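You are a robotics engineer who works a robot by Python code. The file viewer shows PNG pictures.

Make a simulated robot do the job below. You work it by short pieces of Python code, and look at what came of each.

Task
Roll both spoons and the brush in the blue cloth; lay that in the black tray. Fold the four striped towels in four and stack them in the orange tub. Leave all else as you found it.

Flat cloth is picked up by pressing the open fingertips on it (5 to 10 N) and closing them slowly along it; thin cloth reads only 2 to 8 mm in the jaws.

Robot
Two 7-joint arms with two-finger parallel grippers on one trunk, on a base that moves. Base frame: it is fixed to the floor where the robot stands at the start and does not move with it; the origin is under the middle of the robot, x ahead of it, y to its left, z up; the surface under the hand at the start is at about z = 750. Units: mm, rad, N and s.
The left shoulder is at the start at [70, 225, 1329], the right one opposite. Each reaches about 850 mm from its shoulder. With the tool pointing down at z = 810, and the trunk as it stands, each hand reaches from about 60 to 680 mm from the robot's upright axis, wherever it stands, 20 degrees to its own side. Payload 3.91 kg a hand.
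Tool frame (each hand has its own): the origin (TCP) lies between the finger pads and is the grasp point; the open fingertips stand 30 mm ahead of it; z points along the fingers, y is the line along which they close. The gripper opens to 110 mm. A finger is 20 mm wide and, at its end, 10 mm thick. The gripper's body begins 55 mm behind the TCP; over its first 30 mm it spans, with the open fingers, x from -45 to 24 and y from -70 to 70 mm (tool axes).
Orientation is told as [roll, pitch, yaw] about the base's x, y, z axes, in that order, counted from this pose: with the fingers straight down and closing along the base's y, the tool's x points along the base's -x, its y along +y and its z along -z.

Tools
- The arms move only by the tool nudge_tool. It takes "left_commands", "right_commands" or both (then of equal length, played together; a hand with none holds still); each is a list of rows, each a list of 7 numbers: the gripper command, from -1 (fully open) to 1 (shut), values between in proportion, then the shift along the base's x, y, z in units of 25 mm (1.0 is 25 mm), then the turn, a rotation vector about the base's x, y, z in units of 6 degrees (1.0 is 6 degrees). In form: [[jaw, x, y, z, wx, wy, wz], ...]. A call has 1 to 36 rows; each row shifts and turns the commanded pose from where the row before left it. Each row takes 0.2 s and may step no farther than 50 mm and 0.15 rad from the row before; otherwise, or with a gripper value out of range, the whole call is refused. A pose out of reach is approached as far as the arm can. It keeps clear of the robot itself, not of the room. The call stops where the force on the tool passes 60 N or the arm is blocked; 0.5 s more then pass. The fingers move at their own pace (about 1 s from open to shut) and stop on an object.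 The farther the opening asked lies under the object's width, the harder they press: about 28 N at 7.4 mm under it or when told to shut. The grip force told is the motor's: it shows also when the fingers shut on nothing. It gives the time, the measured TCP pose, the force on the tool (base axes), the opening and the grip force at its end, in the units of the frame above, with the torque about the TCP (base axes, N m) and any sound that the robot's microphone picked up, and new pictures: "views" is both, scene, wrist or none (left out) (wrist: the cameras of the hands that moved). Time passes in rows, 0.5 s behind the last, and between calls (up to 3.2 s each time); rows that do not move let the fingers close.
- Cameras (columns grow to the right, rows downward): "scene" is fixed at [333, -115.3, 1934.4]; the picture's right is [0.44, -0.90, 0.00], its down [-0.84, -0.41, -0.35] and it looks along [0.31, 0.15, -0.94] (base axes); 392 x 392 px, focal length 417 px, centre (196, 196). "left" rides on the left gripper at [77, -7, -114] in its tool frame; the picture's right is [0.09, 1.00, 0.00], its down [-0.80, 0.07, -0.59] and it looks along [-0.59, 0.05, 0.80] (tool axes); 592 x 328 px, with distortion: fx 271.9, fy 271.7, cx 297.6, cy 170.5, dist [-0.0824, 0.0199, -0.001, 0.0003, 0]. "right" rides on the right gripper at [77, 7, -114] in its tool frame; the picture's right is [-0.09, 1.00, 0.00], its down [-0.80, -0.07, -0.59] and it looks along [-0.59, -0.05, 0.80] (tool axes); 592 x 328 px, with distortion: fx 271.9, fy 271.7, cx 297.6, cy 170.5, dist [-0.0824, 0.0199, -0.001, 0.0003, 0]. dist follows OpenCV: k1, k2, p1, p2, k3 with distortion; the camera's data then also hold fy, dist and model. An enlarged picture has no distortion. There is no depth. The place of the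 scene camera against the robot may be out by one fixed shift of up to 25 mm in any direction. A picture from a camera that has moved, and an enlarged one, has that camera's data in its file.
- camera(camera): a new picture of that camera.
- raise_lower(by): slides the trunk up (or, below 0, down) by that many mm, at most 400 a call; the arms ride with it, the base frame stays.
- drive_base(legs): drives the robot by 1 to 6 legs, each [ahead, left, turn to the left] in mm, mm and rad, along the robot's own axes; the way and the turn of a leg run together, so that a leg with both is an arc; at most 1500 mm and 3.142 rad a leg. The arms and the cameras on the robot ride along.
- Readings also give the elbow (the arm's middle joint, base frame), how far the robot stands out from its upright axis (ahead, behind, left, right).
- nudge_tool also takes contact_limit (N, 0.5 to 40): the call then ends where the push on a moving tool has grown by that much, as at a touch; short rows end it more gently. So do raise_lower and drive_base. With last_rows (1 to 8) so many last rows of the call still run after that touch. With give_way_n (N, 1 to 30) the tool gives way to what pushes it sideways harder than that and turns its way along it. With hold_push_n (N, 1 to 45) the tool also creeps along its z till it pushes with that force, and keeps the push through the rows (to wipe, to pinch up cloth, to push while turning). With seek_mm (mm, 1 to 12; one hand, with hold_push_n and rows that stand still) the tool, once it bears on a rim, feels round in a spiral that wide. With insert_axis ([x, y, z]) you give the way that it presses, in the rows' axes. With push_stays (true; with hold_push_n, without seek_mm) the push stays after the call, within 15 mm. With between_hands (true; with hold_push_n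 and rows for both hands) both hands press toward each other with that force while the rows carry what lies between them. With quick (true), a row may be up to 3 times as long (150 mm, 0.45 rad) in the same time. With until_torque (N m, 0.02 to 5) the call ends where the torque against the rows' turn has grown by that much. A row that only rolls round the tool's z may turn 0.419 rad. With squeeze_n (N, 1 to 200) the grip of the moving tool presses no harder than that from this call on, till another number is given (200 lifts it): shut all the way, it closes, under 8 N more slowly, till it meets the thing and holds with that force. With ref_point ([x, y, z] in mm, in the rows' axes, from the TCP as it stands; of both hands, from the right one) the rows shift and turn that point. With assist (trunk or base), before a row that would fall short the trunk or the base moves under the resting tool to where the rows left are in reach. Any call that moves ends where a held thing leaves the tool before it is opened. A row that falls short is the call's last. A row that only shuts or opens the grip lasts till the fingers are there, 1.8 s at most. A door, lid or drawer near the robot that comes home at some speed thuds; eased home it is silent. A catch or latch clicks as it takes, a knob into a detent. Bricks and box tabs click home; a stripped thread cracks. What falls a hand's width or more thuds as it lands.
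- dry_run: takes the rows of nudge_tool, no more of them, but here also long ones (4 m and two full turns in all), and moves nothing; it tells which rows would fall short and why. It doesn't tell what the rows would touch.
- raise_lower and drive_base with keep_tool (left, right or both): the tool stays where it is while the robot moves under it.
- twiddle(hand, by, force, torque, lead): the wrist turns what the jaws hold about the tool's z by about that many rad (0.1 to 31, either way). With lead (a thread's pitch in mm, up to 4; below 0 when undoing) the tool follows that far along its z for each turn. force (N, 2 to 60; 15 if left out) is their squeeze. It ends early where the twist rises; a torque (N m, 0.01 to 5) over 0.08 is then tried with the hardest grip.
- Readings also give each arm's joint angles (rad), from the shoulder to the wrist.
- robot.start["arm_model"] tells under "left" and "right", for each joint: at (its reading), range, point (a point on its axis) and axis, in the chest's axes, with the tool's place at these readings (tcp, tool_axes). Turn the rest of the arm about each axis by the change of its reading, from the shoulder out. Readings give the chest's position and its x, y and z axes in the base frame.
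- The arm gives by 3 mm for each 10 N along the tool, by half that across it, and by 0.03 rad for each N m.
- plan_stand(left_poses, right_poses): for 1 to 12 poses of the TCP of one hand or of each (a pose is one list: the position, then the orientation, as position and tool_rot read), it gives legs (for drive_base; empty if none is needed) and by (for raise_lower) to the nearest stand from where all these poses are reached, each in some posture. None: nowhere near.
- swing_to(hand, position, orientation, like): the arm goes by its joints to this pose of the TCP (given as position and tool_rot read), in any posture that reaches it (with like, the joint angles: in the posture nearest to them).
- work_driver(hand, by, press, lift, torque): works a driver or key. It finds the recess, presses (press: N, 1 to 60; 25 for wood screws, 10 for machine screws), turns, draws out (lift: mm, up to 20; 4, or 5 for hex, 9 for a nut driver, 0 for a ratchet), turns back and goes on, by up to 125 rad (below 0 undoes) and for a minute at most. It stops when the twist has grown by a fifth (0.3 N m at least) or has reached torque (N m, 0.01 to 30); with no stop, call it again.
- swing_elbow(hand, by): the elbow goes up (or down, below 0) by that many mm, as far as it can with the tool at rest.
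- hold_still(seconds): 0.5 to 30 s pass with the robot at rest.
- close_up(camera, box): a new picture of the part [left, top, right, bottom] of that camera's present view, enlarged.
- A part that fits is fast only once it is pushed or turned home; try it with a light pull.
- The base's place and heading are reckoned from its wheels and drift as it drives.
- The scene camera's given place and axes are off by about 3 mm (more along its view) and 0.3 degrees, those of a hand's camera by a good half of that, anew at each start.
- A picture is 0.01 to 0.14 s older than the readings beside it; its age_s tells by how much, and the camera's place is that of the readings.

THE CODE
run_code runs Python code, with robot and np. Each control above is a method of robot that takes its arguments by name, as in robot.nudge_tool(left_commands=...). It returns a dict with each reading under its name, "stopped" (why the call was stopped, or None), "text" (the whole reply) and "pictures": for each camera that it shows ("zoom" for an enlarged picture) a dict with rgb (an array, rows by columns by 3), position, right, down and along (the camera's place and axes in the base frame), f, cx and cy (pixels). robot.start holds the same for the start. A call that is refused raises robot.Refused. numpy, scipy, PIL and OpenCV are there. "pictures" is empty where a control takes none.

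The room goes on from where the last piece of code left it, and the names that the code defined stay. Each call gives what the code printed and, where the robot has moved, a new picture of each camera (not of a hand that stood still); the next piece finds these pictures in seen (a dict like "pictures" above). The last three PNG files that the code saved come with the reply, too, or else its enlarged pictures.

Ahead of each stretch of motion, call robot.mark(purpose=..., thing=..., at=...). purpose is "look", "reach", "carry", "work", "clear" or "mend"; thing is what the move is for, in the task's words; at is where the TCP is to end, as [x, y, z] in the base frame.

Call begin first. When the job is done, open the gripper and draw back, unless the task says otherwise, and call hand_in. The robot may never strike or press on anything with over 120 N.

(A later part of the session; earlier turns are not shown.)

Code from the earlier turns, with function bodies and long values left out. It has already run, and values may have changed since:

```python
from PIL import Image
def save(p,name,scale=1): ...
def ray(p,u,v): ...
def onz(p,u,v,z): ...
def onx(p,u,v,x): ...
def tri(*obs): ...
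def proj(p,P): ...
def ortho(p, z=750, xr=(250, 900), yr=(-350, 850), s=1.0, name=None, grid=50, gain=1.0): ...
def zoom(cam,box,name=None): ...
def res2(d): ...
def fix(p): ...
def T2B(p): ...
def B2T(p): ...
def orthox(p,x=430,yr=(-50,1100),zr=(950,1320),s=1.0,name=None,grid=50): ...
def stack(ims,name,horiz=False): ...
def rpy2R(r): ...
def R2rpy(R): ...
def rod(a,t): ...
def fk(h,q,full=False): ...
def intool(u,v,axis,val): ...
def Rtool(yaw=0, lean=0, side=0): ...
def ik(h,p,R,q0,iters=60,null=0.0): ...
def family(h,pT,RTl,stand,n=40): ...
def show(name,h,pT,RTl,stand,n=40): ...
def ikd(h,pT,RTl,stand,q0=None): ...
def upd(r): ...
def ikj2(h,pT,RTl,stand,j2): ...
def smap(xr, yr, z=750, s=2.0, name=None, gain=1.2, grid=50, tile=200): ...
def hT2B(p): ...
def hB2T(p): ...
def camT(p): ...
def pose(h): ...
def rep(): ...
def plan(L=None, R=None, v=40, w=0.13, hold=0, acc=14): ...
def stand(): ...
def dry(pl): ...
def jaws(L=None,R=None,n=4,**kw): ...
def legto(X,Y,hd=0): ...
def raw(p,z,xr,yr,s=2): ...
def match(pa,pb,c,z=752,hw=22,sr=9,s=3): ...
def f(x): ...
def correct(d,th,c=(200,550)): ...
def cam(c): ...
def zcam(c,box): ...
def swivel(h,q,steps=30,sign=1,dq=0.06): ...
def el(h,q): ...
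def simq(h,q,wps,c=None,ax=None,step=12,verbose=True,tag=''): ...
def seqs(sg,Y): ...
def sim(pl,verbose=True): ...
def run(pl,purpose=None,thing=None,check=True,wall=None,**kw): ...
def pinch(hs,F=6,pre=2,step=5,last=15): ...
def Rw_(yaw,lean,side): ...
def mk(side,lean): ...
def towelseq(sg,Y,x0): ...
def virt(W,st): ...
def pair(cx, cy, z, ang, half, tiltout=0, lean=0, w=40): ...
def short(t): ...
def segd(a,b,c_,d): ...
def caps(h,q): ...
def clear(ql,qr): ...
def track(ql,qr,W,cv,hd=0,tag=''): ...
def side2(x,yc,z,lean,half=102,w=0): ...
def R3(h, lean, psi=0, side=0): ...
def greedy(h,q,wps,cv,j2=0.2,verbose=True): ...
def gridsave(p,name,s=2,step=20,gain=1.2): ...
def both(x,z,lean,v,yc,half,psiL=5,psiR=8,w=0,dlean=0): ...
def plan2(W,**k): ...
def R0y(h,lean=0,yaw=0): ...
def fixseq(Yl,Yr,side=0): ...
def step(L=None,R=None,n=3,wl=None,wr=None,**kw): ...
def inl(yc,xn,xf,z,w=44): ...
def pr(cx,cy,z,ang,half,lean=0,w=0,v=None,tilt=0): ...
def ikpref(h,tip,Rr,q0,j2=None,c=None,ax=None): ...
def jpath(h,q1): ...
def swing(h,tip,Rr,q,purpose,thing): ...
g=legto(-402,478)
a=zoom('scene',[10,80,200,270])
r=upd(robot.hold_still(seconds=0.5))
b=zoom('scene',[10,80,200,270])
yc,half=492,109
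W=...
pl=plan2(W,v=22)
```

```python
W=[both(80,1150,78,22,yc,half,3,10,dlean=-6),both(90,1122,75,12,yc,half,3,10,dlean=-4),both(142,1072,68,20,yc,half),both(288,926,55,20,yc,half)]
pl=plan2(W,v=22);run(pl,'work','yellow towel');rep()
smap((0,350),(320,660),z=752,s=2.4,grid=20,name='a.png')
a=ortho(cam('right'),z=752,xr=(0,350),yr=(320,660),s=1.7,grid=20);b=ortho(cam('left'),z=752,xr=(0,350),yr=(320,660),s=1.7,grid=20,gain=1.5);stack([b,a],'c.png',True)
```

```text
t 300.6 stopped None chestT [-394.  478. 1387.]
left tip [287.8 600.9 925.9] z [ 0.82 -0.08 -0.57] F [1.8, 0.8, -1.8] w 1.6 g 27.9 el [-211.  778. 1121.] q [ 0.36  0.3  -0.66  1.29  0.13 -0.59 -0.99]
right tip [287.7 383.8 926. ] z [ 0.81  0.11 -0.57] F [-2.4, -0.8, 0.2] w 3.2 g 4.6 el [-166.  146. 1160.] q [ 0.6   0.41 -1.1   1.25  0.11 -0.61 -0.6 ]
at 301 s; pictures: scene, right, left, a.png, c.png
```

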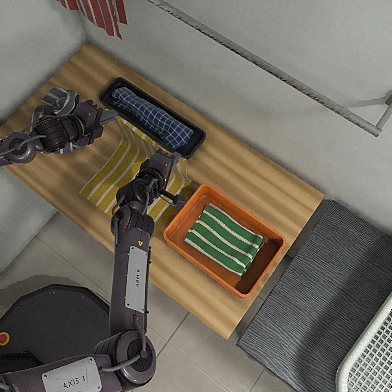

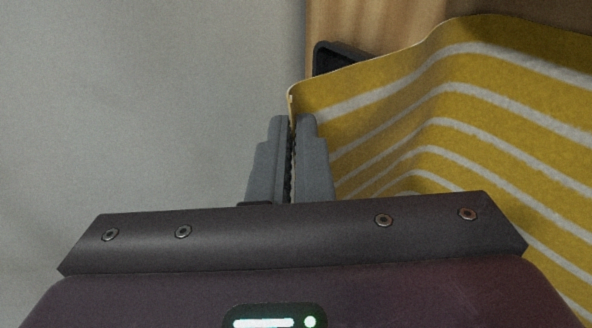

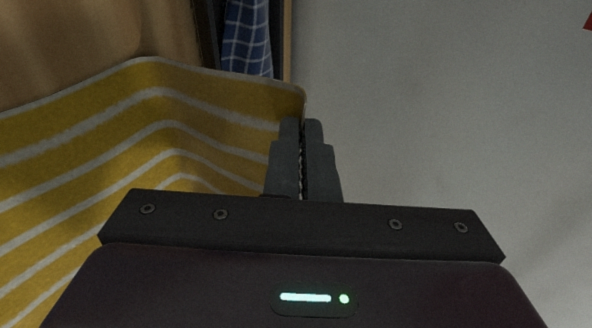

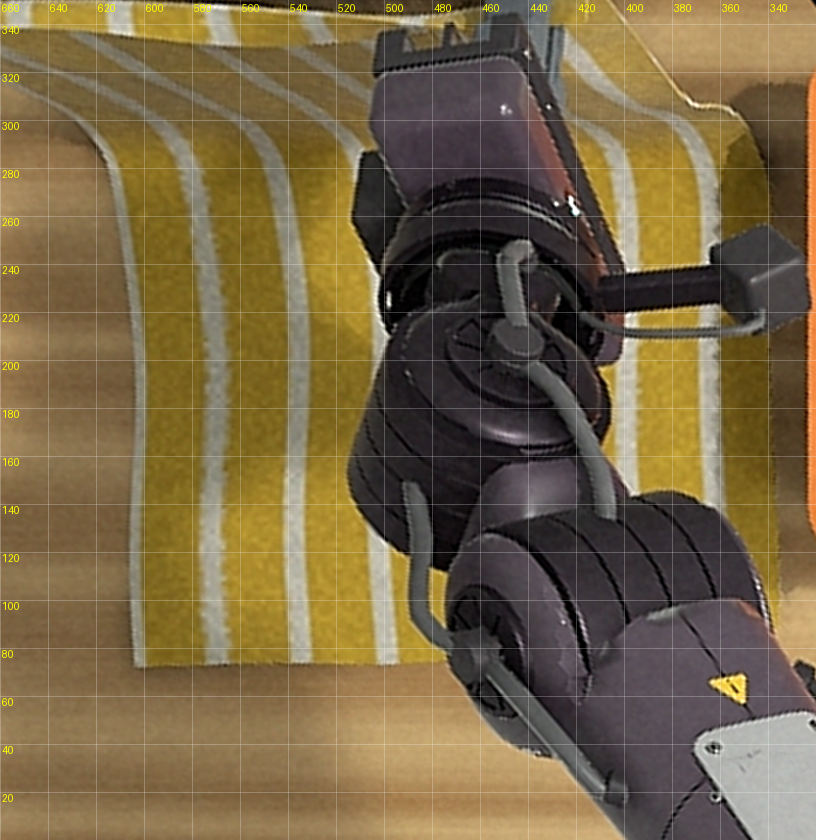

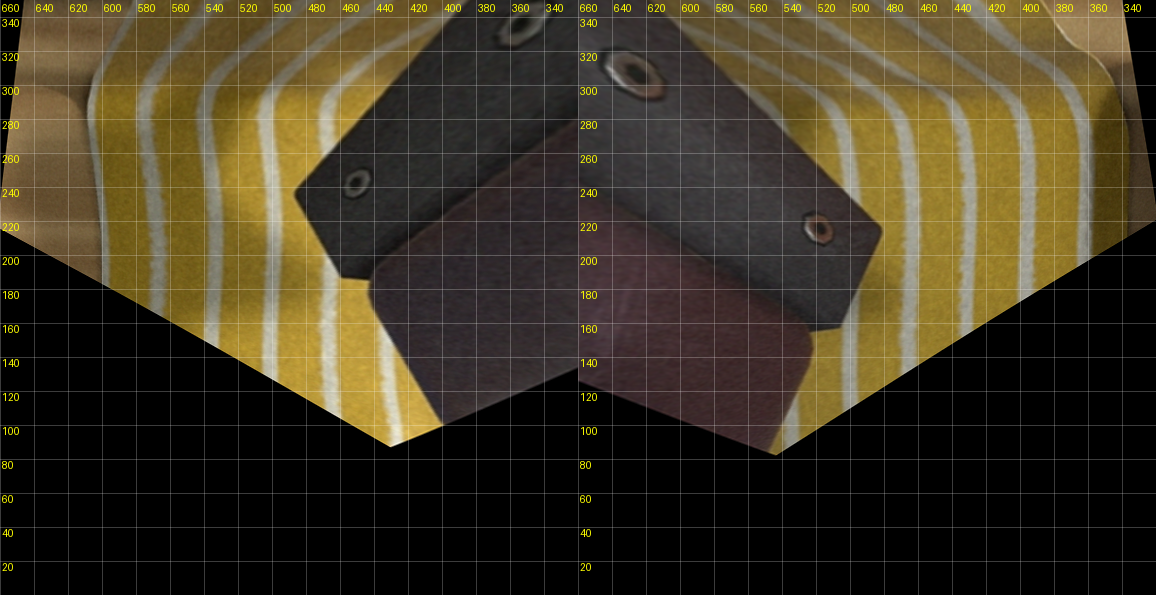

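```python
pl=plan(L=[((262,596,945),R3('left',54,4),0),((222,590,912),R3('left',50,4),0),((165,583,853),R3('left',42,3),0),((112,580,790),R3('left',32,2),0,14)],
        R=[((264,378,945),R3('right',54,6),0),((226,371,912),R3('right',50,5),0),((170,363,853),R3('right',42,4),0),((118,359,790),R3('right',32,2),0,14)],v=20)
sim(pl);run(pl,'work','yellow towel');rep()
smap((0,350),(300,640),z=754,s=2.4,grid=20,name='a.png')
a=ortho(cam('right'),z=752,xr=(40,300),yr=(290,470),s=3,grid=20);b=ortho(cam('left'),z=752,xr=(40,300),yr=(450,630),s=3,grid=20,gain=1.5);stack([b,a],'c.png',True)
```

```text
left rows 15 maxerr 0.3 margin 0.69 elbowY 774.0 791.0 elbowZmin 1098.0 qend [ 0.09  0.29 -0.72  1.38  0.14 -0.83 -0.95]
right rows 15 maxerr 0.4 margin 0.8 elbowY 117.0 149.0 elbowZmin 1131.0 qend [ 0.33  0.48 -1.05  1.37 -0.06 -0.82 -0.46]
t 304.8 stopped None chestT [-396.  477. 1387.]
left tip [110.9 579.8 789.5] z [ 0.53 -0.01 -0.85] F [-0.5, 0.2, -0.4] w 1.6 g 28.0 el [-286.  777. 1099.] q [ 0.09  0.3  -0.73  1.39  0.15 -0.84 -0.93]
right tip [117.4 359.7 790.1] z [ 0.52  0.02 -0.85] F [-0.9, 1.7, 0.4] w 3.2 g 3.7 el [-234.  127. 1132.] q [ 0.34  0.48 -1.06  1.38 -0.06 -0.83 -0.44]
at 307 s; pictures: scene, right, left, a.png, c.png
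```

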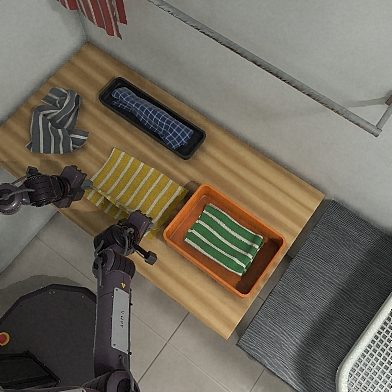

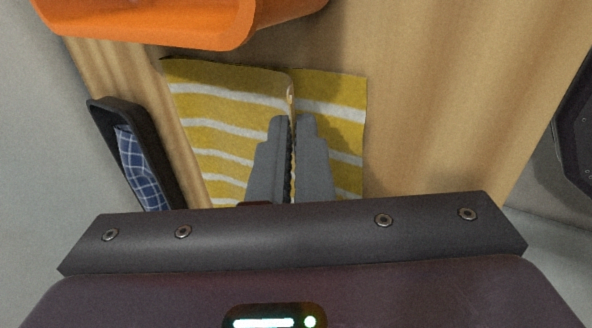

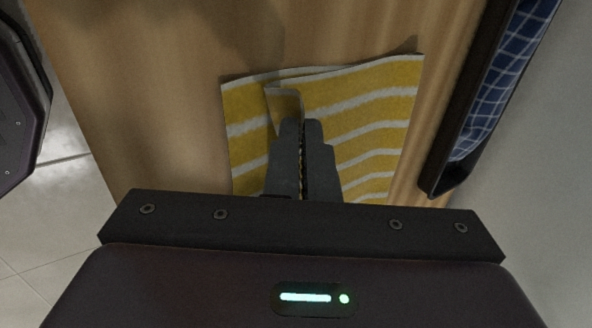

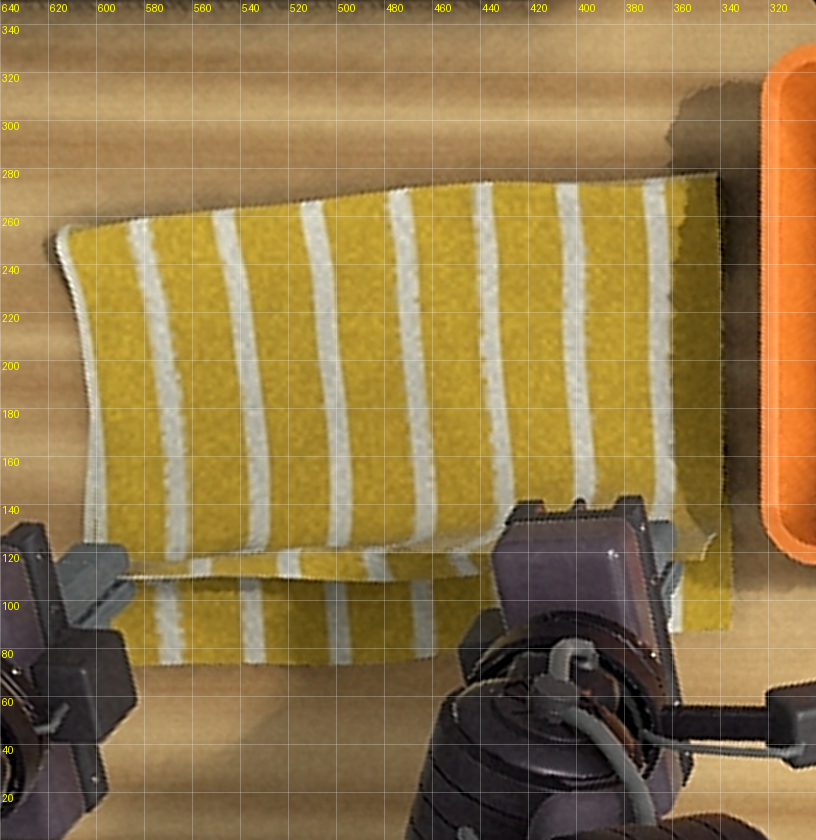

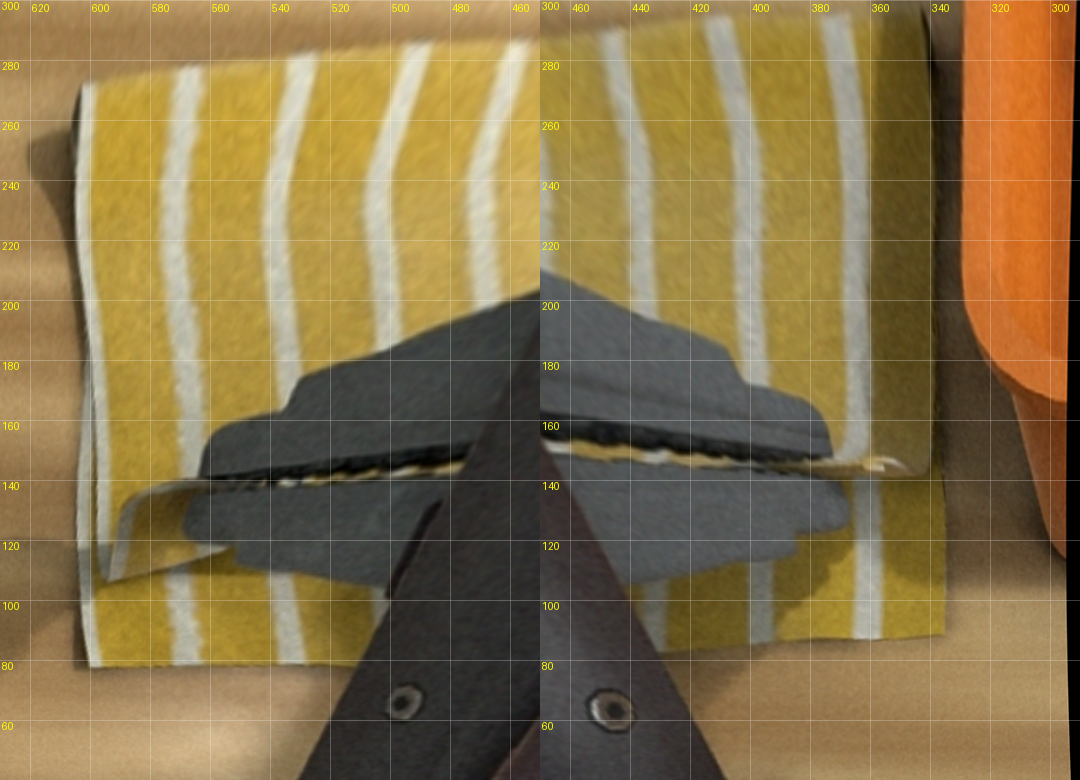

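```python
import inspect
rep()
```

```text
t 304.8 stopped None chestT [-396.  477. 1387.]
left tip [110.9 579.8 789.5] z [ 0.53 -0.01 -0.85] F [-0.5, 0.2, -0.4] w 1.6 g 28.0 el [-286.  777. 1099.] q [ 0.09  0.3  -0.73  1.39  0.15 -0.84 -0.93]
right tip [117.4 359.7 790.1] z [ 0.52  0.02 -0.85] F [-0.9, 1.7, 0.4] w 3.2 g 3.7 el [-234.  127. 1132.] q [ 0.34  0.48 -1.06  1.38 -0.06 -0.83 -0.44]
at 307 s; pictures: none, as the robot has not moved
```

```python
I=smap((20,340),(300,660),z=755,s=2.5,name='a.png',grid=20)
pl_=cam('left');pr_=cam('right')
Image.fromarray(np.vstack([pl_['rgb'],pr_['rgb']])).resize((1184,1312)).save('b.png')
ps=cam('scene');Image.fromarray(ps['rgb']).resize((980,980),Image.LANCZOS).save('c.png')
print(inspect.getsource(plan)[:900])
```

```text
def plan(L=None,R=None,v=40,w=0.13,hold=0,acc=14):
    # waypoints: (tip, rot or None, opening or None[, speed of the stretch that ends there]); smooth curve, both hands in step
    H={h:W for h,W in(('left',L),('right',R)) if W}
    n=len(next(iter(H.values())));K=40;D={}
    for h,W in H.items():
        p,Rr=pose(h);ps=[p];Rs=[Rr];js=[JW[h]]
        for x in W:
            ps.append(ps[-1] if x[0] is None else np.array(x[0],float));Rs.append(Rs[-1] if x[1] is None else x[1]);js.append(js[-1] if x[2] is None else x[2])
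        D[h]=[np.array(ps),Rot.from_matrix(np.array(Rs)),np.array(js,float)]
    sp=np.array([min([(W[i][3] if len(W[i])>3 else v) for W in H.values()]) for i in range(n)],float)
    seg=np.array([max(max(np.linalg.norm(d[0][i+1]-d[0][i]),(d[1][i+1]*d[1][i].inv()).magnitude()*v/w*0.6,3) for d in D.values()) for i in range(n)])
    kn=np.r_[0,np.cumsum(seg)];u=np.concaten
at 309 s; pictures: a.png, b.png, c.png
```

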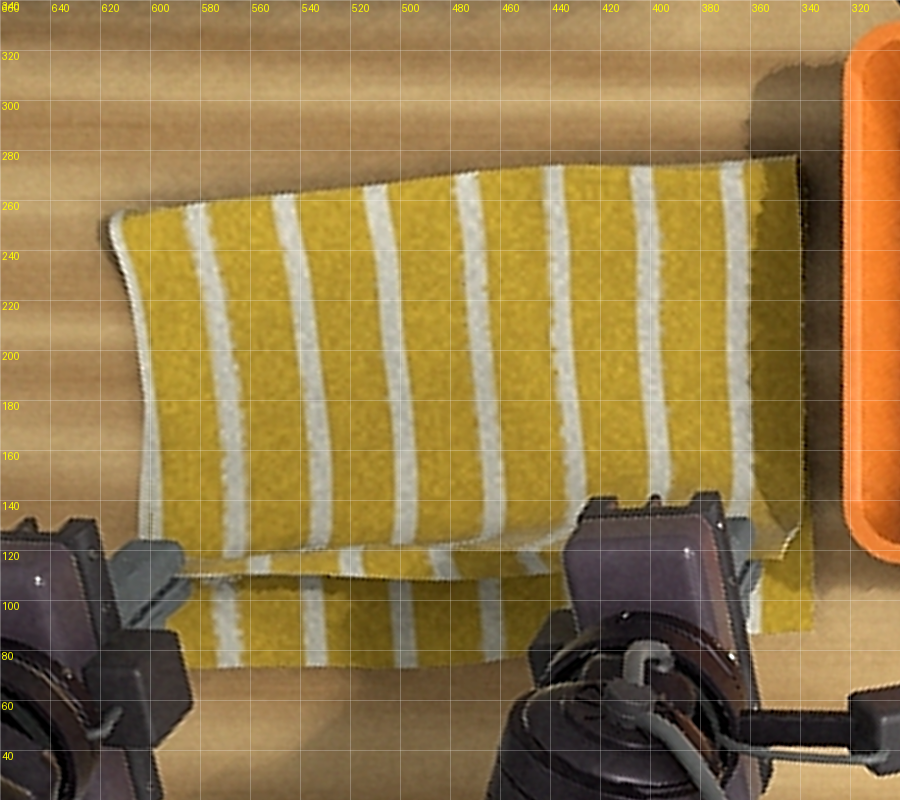

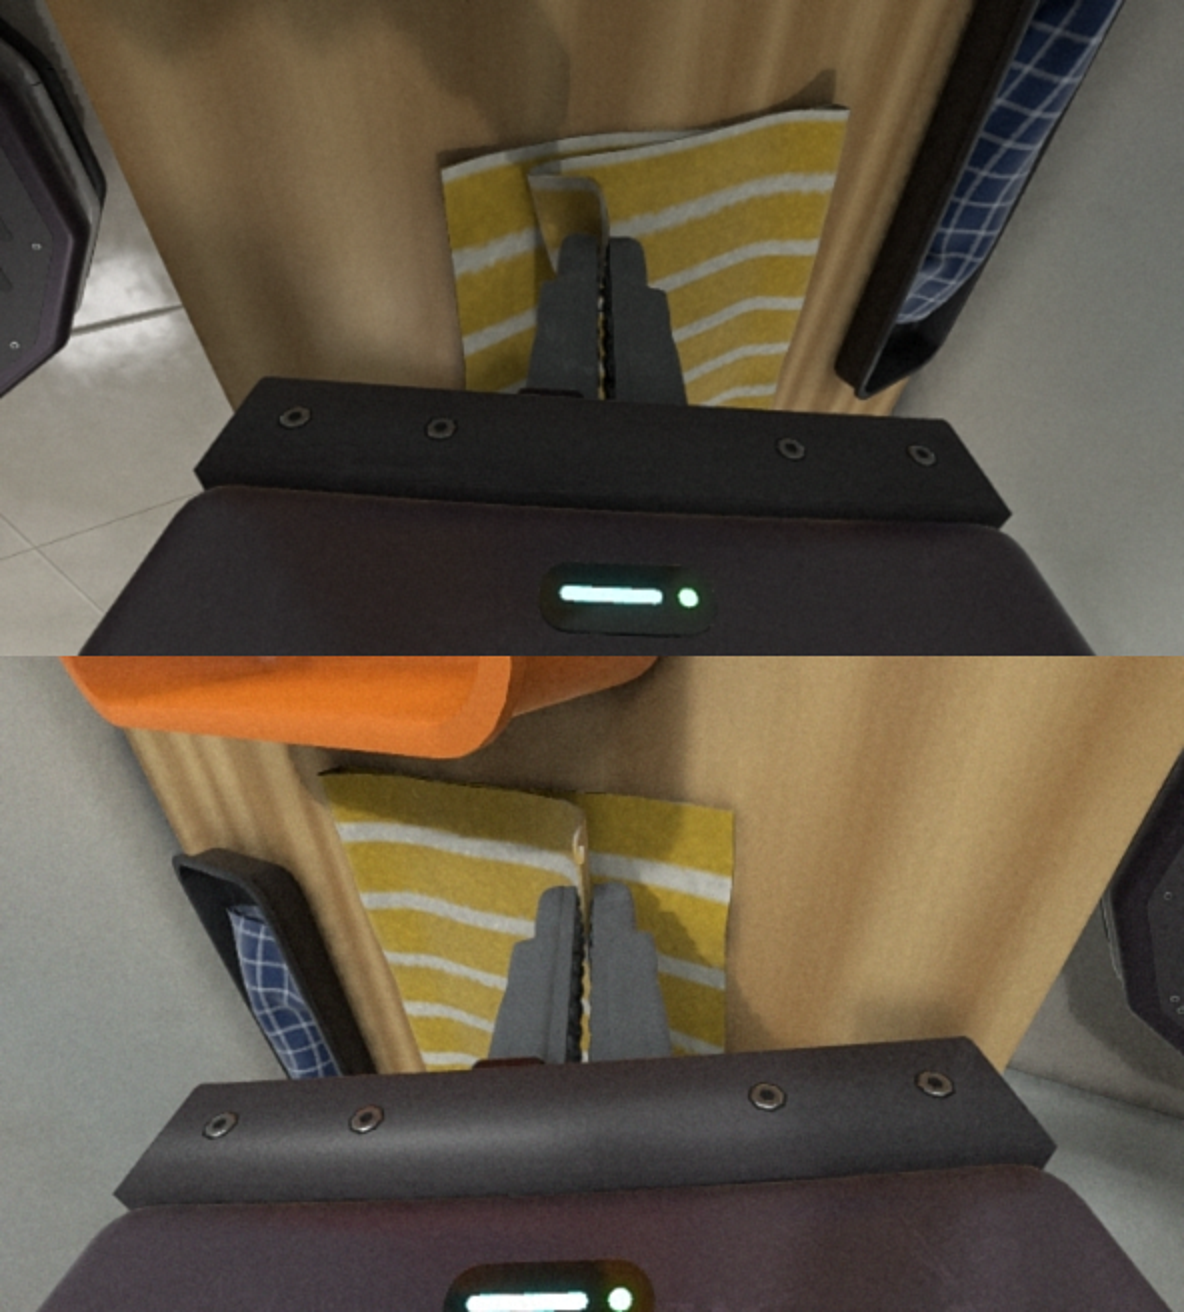

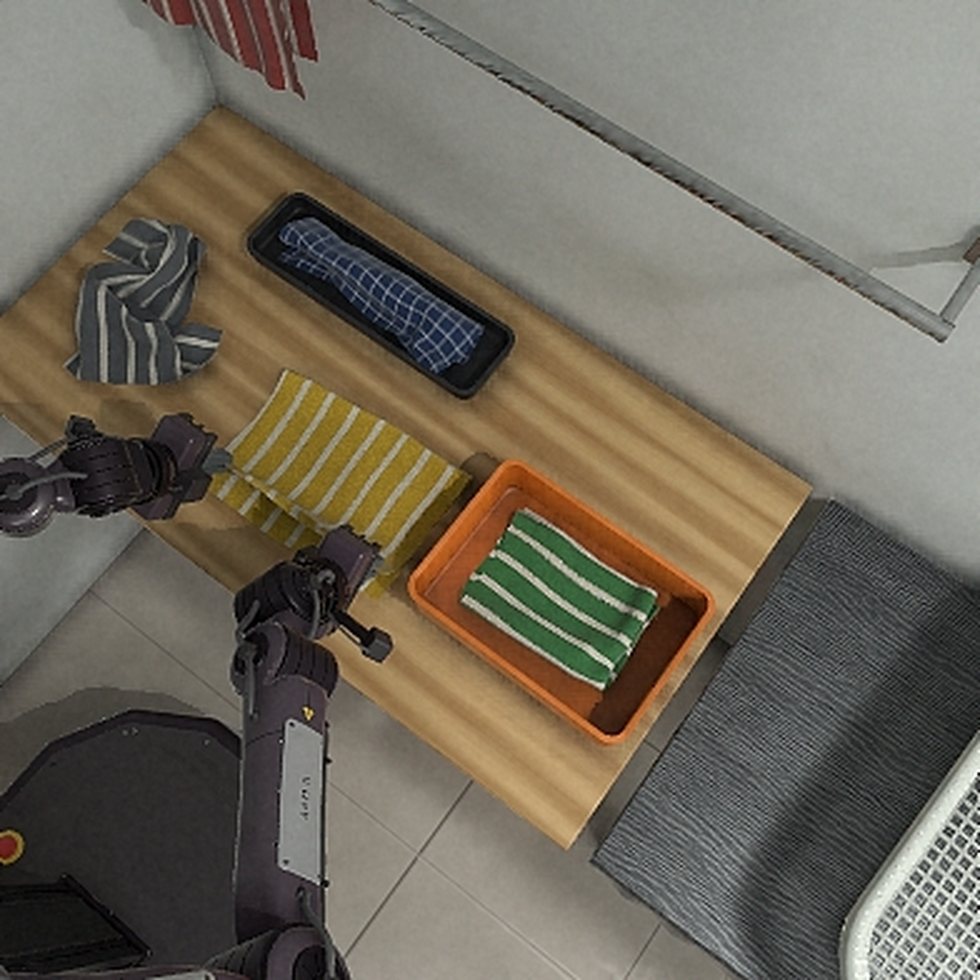

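```python
pl=plan(L=[((90,580,769),R3('left',30,2),0,10)],R=[((106,358,769),R3('right',30,2),0,10)])
r=run(pl,'work','yellow striped towel');rep()
I=smap((20,340),(300,660),z=755,s=2.5,name='a.png',grid=20)
pl_=cam('left');pr_=cam('right')
Image.fromarray(np.vstack([pl_['rgb'],pr_['rgb']])).resize((1184,1312)).save('b.png')
```

```text
t 310.4 stopped None chestT [-396.  477. 1387.]
left tip [ 90.8 579.2 770.1] z [ 0.51 -0.02 -0.86] F [-1.4, -2.8, 0.6] w 1.6 g 28.0 el [-294.  776. 1098.] q [ 0.06  0.3  -0.74  1.37  0.15 -0.81 -0.92]
right tip [106.5 358.1 769.7] z [ 0.51  0.02 -0.86] F [0.1, 2.3, 0.5] w 3.2 g 4.4 el [-237.  133. 1129.] q [ 0.32  0.46 -1.07  1.33 -0.06 -0.8  -0.44]
at 312 s; pictures: scene, right, left, a.png, b.png
```

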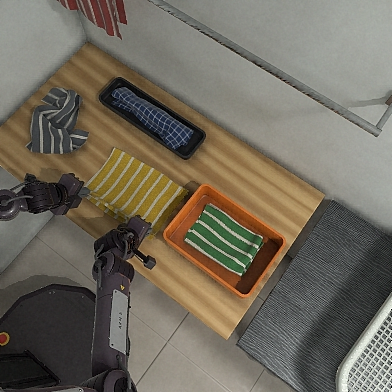

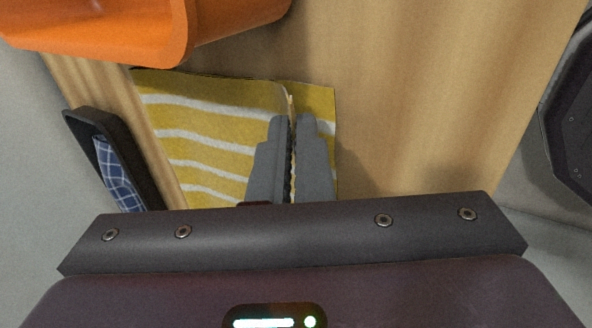

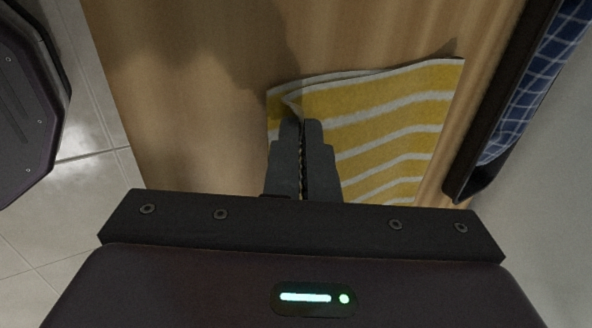

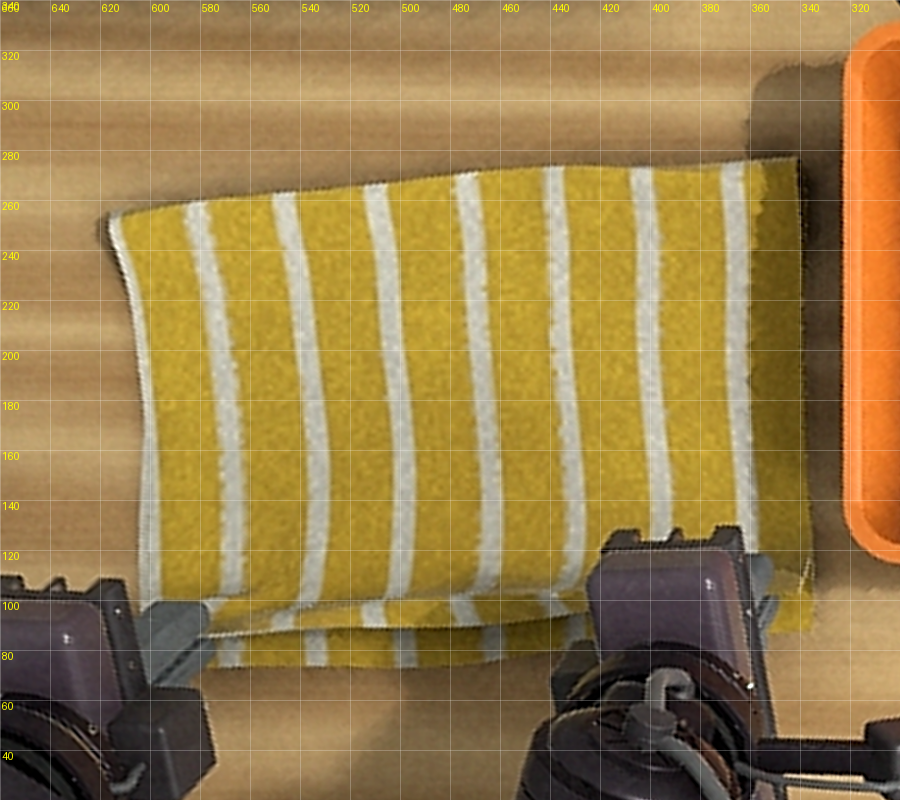

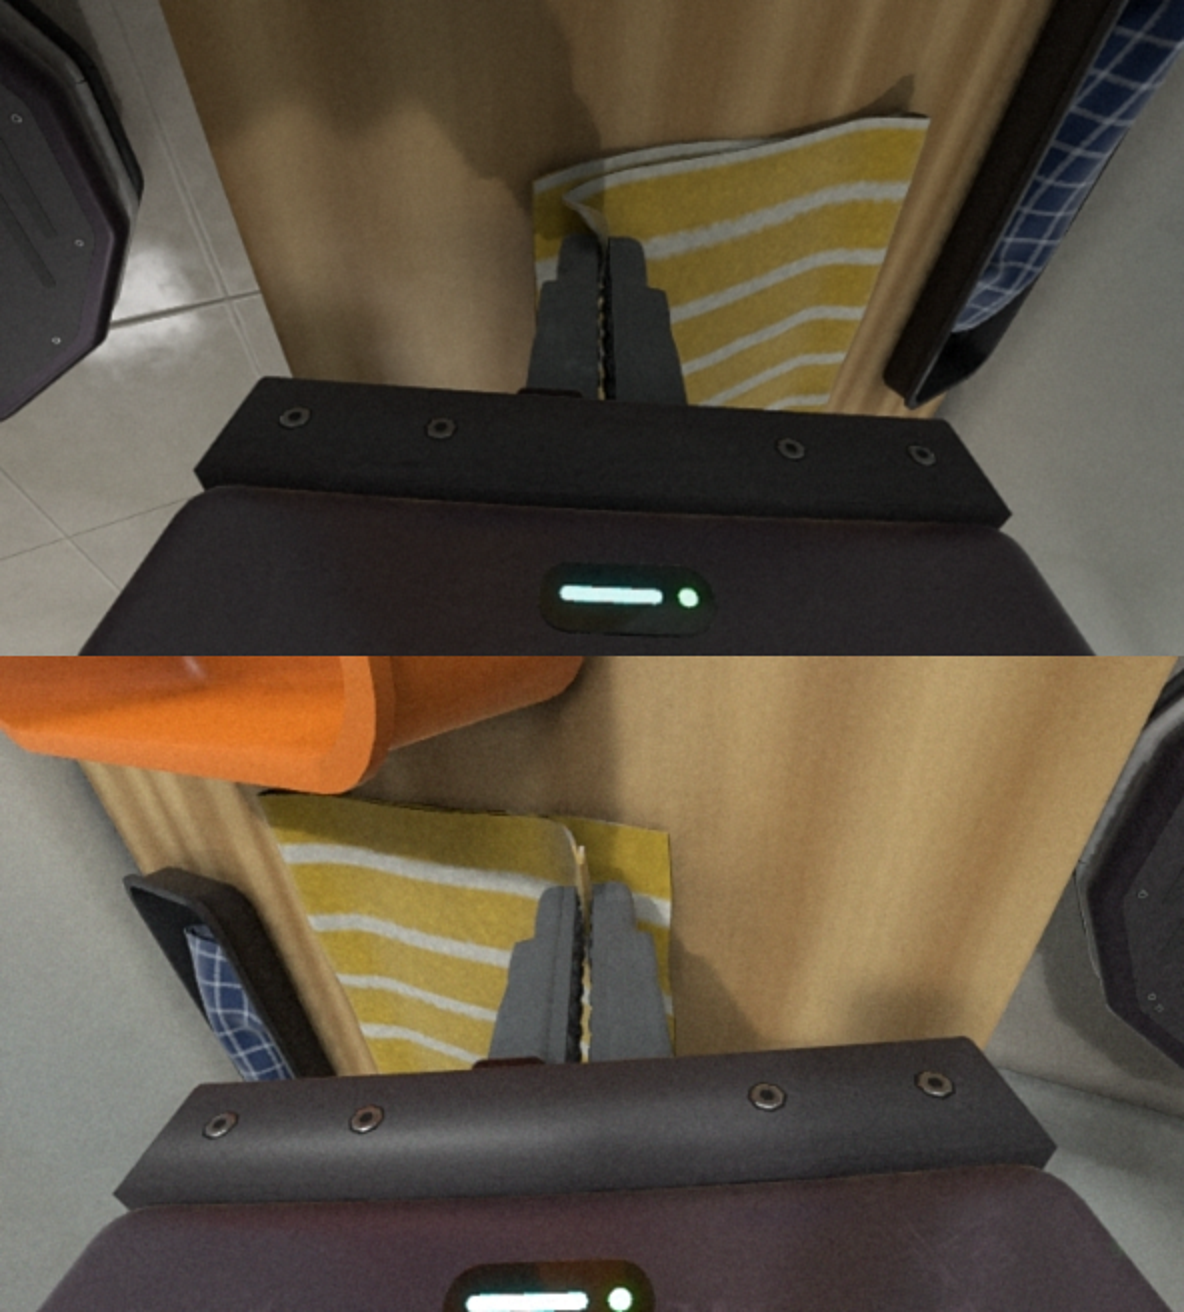

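```python
robot.mark(purpose='clear',thing='yellow striped towel',at=hT2B([60,580,850]).round().tolist())
jaws(30,30,n=4);rep()
pl_=cam('left');pr_=cam('right')
Image.fromarray(np.vstack([pl_['rgb'],pr_['rgb']])).resize((1184,1312)).save('b.png')
```

```text
t 314.2 stopped None chestT [-396.  477. 1387.]
left tip [ 91.1 580.9 769.3] z [ 0.5  -0.01 -0.87] F [-0.9, 0.7, 0.3] w 29.6 g 0.1 el [-293.  777. 1098.] q [ 0.07  0.3  -0.74  1.36  0.15 -0.82 -0.92]
right tip [106.2 356.7 769. ] z [ 0.5   0.02 -0.86] F [-0.1, -0.2, 1.0] w 30.0 g 0.1 el [-237.  132. 1129.] q [ 0.32  0.47 -1.07  1.32 -0.06 -0.8  -0.44]
at 314 s; pictures: scene, right, left, b.png
```

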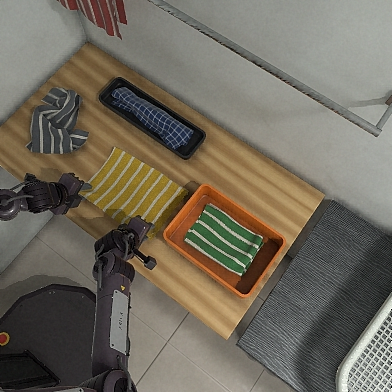

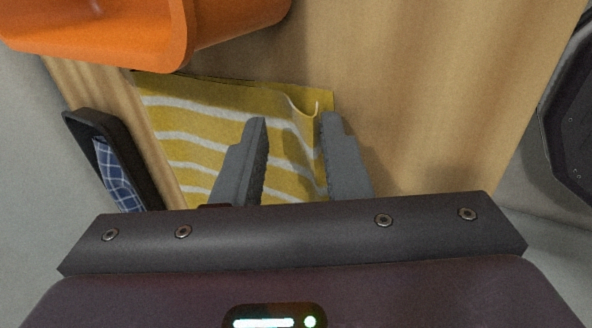

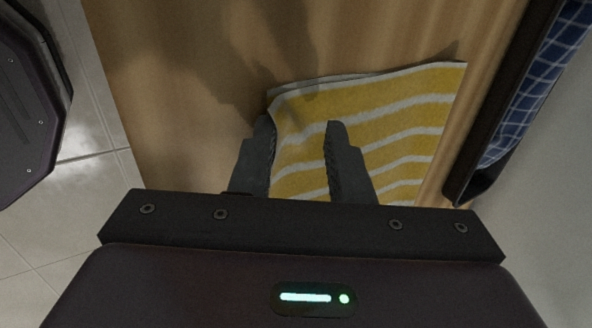

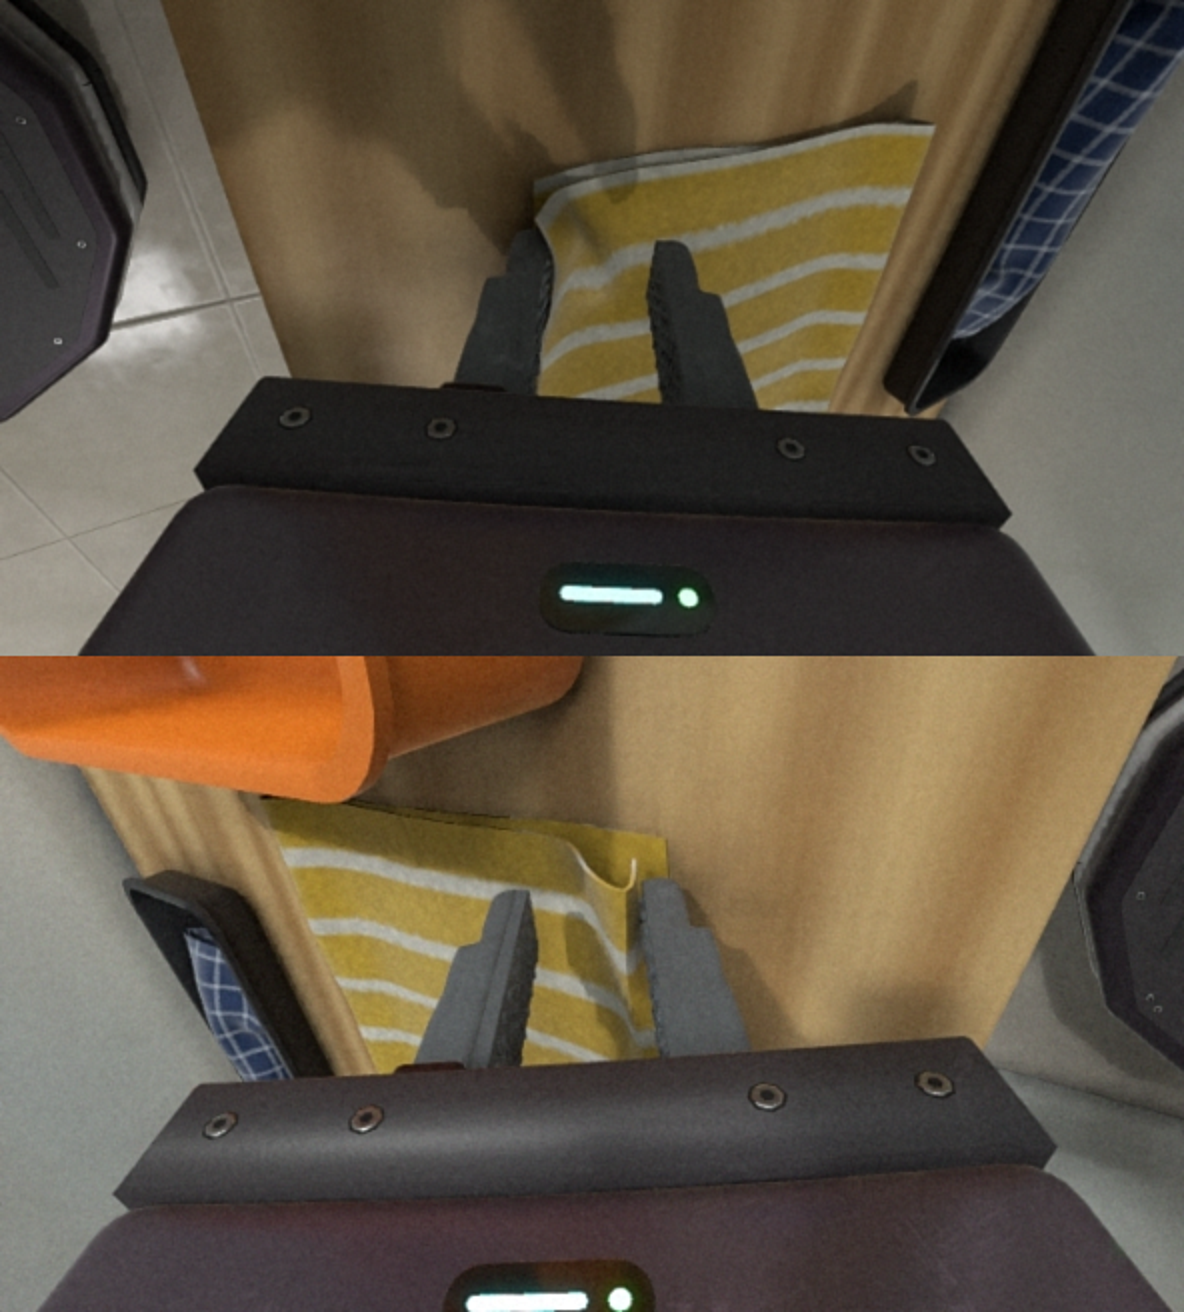

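```python
pl=plan(L=[((76,581,782),None,34,8),((55,583,835),R3('left',24,2),44,25)],R=[((88,357,778),None,34,8),((66,357,835),R3('right',24,2),44,25)])
r=run(pl,'clear','yellow striped towel');rep()
I=smap((20,340),(300,660),z=755,s=2.5,name='a.png',grid=20)
pl_=cam('left');pr_=cam('right')
Image.fromarray(np.vstack([pl_['rgb'],pr_['rgb']])).resize((1184,1312)).save('b.png')
```

```text
t 316.1 stopped None chestT [-397.  478. 1387.]
left tip [ 55.2 583.1 834.9] z [ 0.4  -0.02 -0.91] F [0.6, 2.3, -1.2] w 42.8 g 0.1 el [-326.  792. 1101.] q [-0.05  0.35 -0.61  1.69  0.01 -1.1  -0.91]
right tip [ 65.6 357.4 834.8] z [ 0.4   0.01 -0.92] F [-0.7, -1.1, 0.2] w 43.2 g 0.1 el [-268.  110. 1130.] q [ 0.2   0.54 -0.84  1.65 -0.38 -1.05 -0.33]
at 316 s; pictures: scene, right, left, a.png, b.png
```

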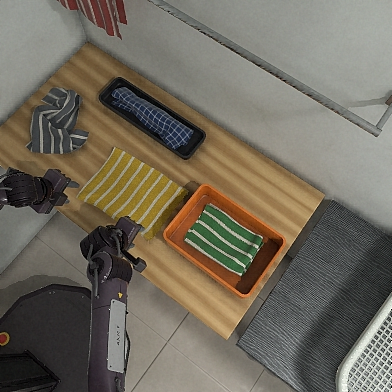

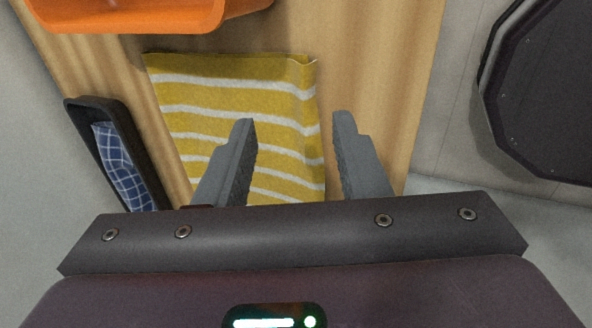

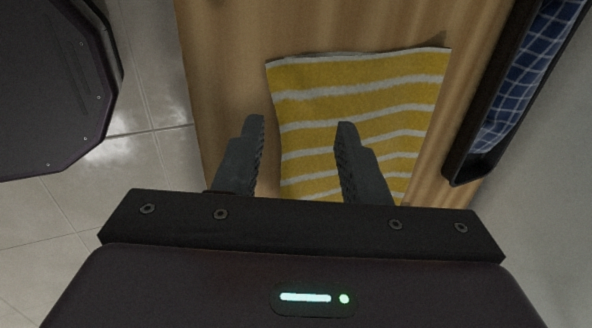

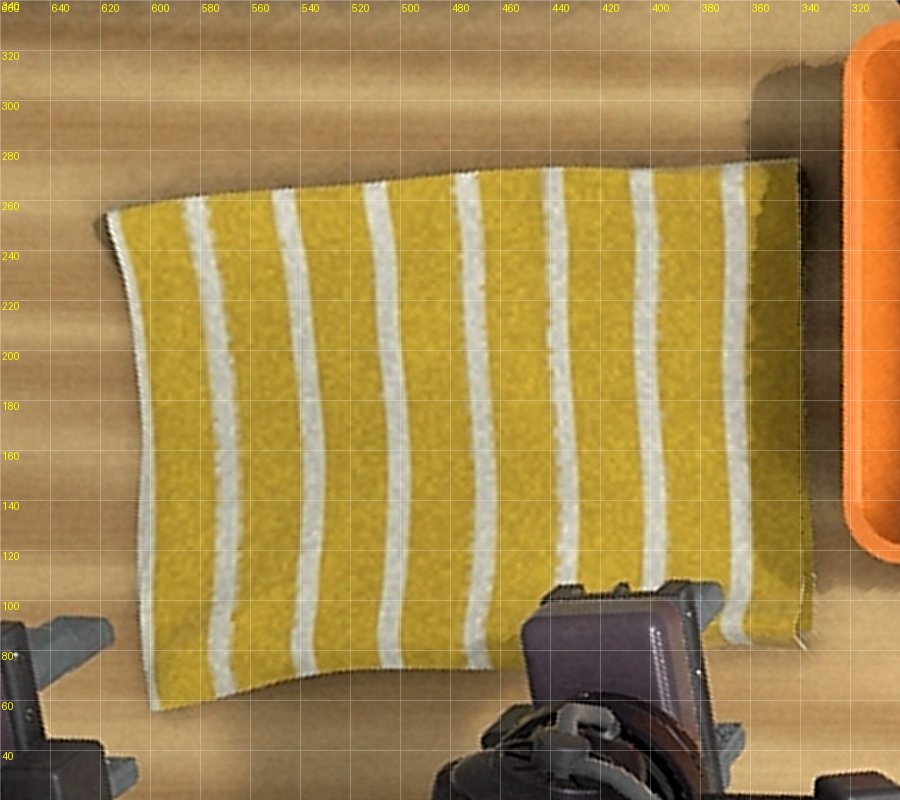

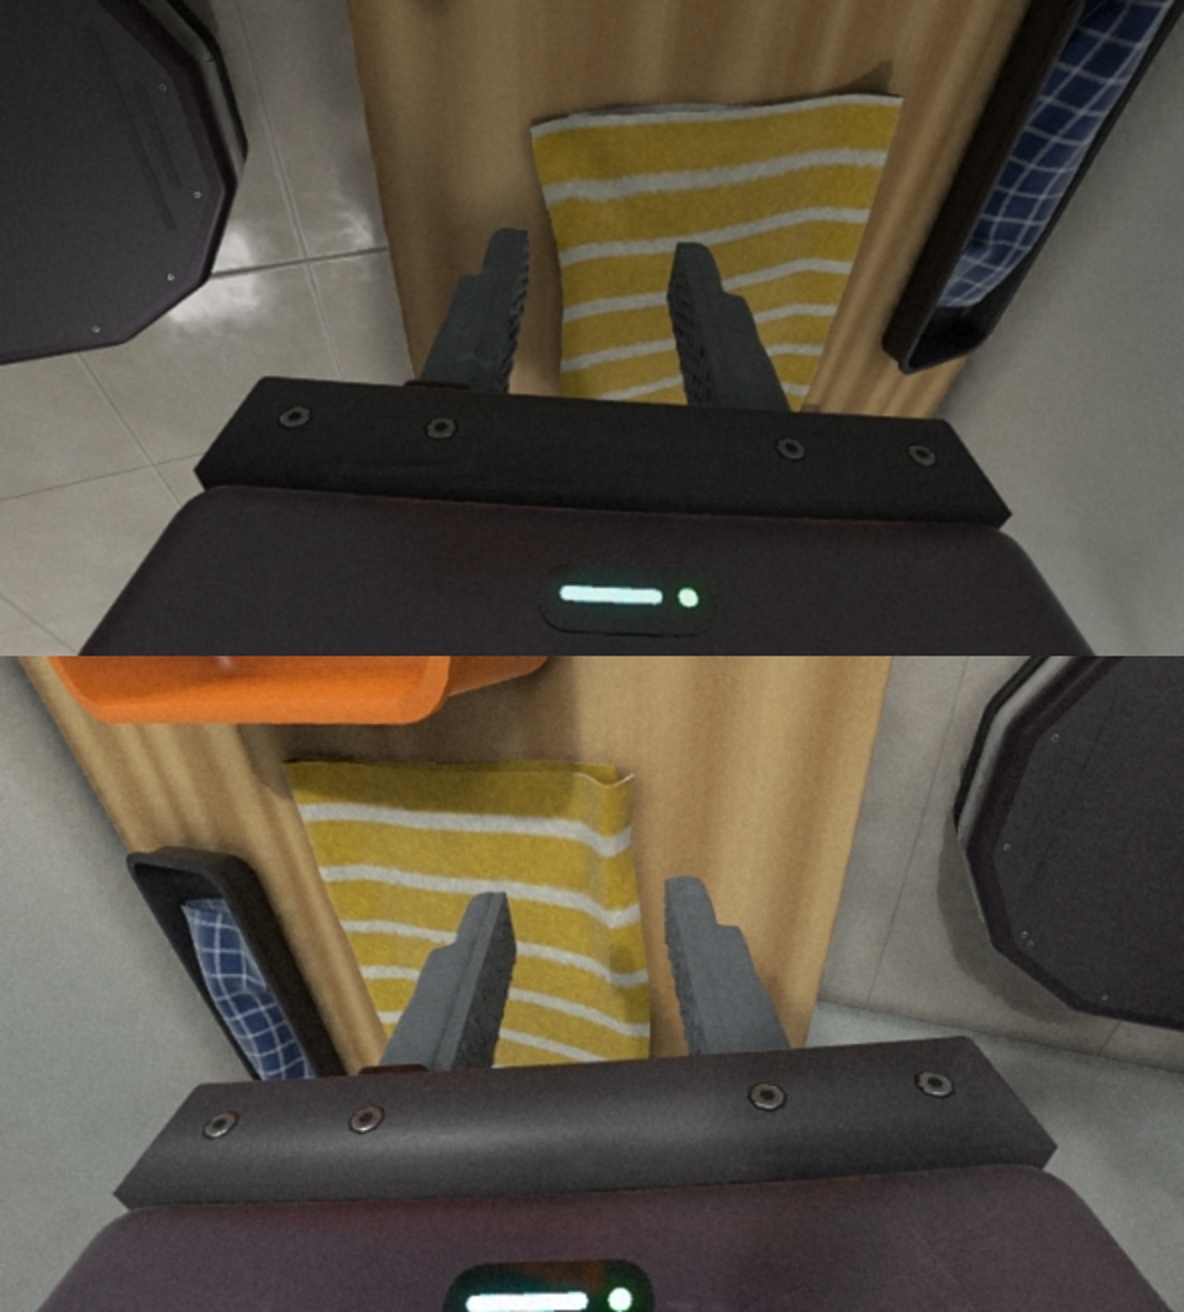

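```python
st=stand();print(st)
dx=-397+171;dy=478-463
L=[((-40,560,845),Rtool(-50,10),44),((92+dx,473+dy,815),Rtool(0,0),44)]
Rr=[((50,400,850),Rtool(130,10),44),((260+dx,476+dy,815),Rtool(180,0),44)]
pl=plan(L=L,R=Rr)
print(sim(pl));print(dry(pl))
```

```text
(array([-396.62064428,  477.50549548, 1387.4       ]), array([[ 9.99914907e-01,  9.13829035e-03,  2.68761473e-03],
       [-9.13829035e-03,  9.99914907e-01, -1.63484115e-04],
       [-2.70000000e-03,  1.00000000e-04,  1.00000000e+00]]))
left rows 16 maxerr 0.4 margin 0.49 elbowY 715.0 790.0 elbowZmin 1091.0 qend [-0.21  0.09 -0.89  1.68  0.86 -1.43  0.04]
right rows 16 maxerr 0.2 margin 0.24 elbowY 113.0 254.0 elbowZmin 1118.0 qend [ 0.61  0.04 -0.97  0.99 -1.19 -1.01 -1.16]
{'left': (np.float64(0.41668747710748233), np.float64(790.1727104282368), np.float64(630.4198662286341)), 'right': (np.float64(0.20968397364359082), np.float64(254.4906495338935), np.float64(490.89450264708495))}
every row is in reach
at 316 s; pictures: scene
```

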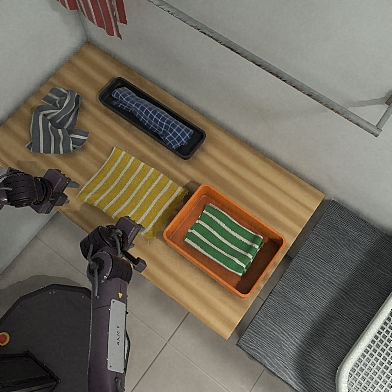

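```python
r=run(pl,'reach','yellow striped towel')
leg=legto(-171,463);print(leg)
robot.mark(purpose='reach',thing='yellow striped towel',at=hT2B([260,476,845]).round().tolist())
r=upd(robot.drive_base(legs=[leg]));rep()
a=cam('left');b=cam('right')
IA=ortho(a,z=754,xr=(20,340),yr=(300,660),s=2,grid=20);IB=ortho(b,z=754,xr=(20,340),yr=(300,660),s=2,grid=20)
IS=smap((20,340),(300,660),z=754,s=2,grid=20)
Image.fromarray(np.hstack([np.array(IA),np.array(IB)])).save('a.png');IS.save('b.png')
```

```text
[229.81692649883038, -15.205046911087448, 0.008759111532618047]
t 322.4 stopped None chestT [-168.  464. 1387.]
left tip [ 94.  475.8 815.5] z [-0.  0. -1.] F [-0.1, 1.7, 0.6] w 42.8 g 0.0 el [-151.  707. 1092.] q [-0.21  0.11 -0.91  1.7   0.84 -1.44  0.08]
right tip [263.1 480.5 815.4] z [-0.  0. -1.] F [-1.7, -0.4, -0.4] w 43.2 g 0.1 el [  79.  240. 1148.] q [ 0.61  0.05 -0.98  1.01 -1.2  -1.01 -1.14]
at 322 s; pictures: scene, right, left, a.png, b.png
```

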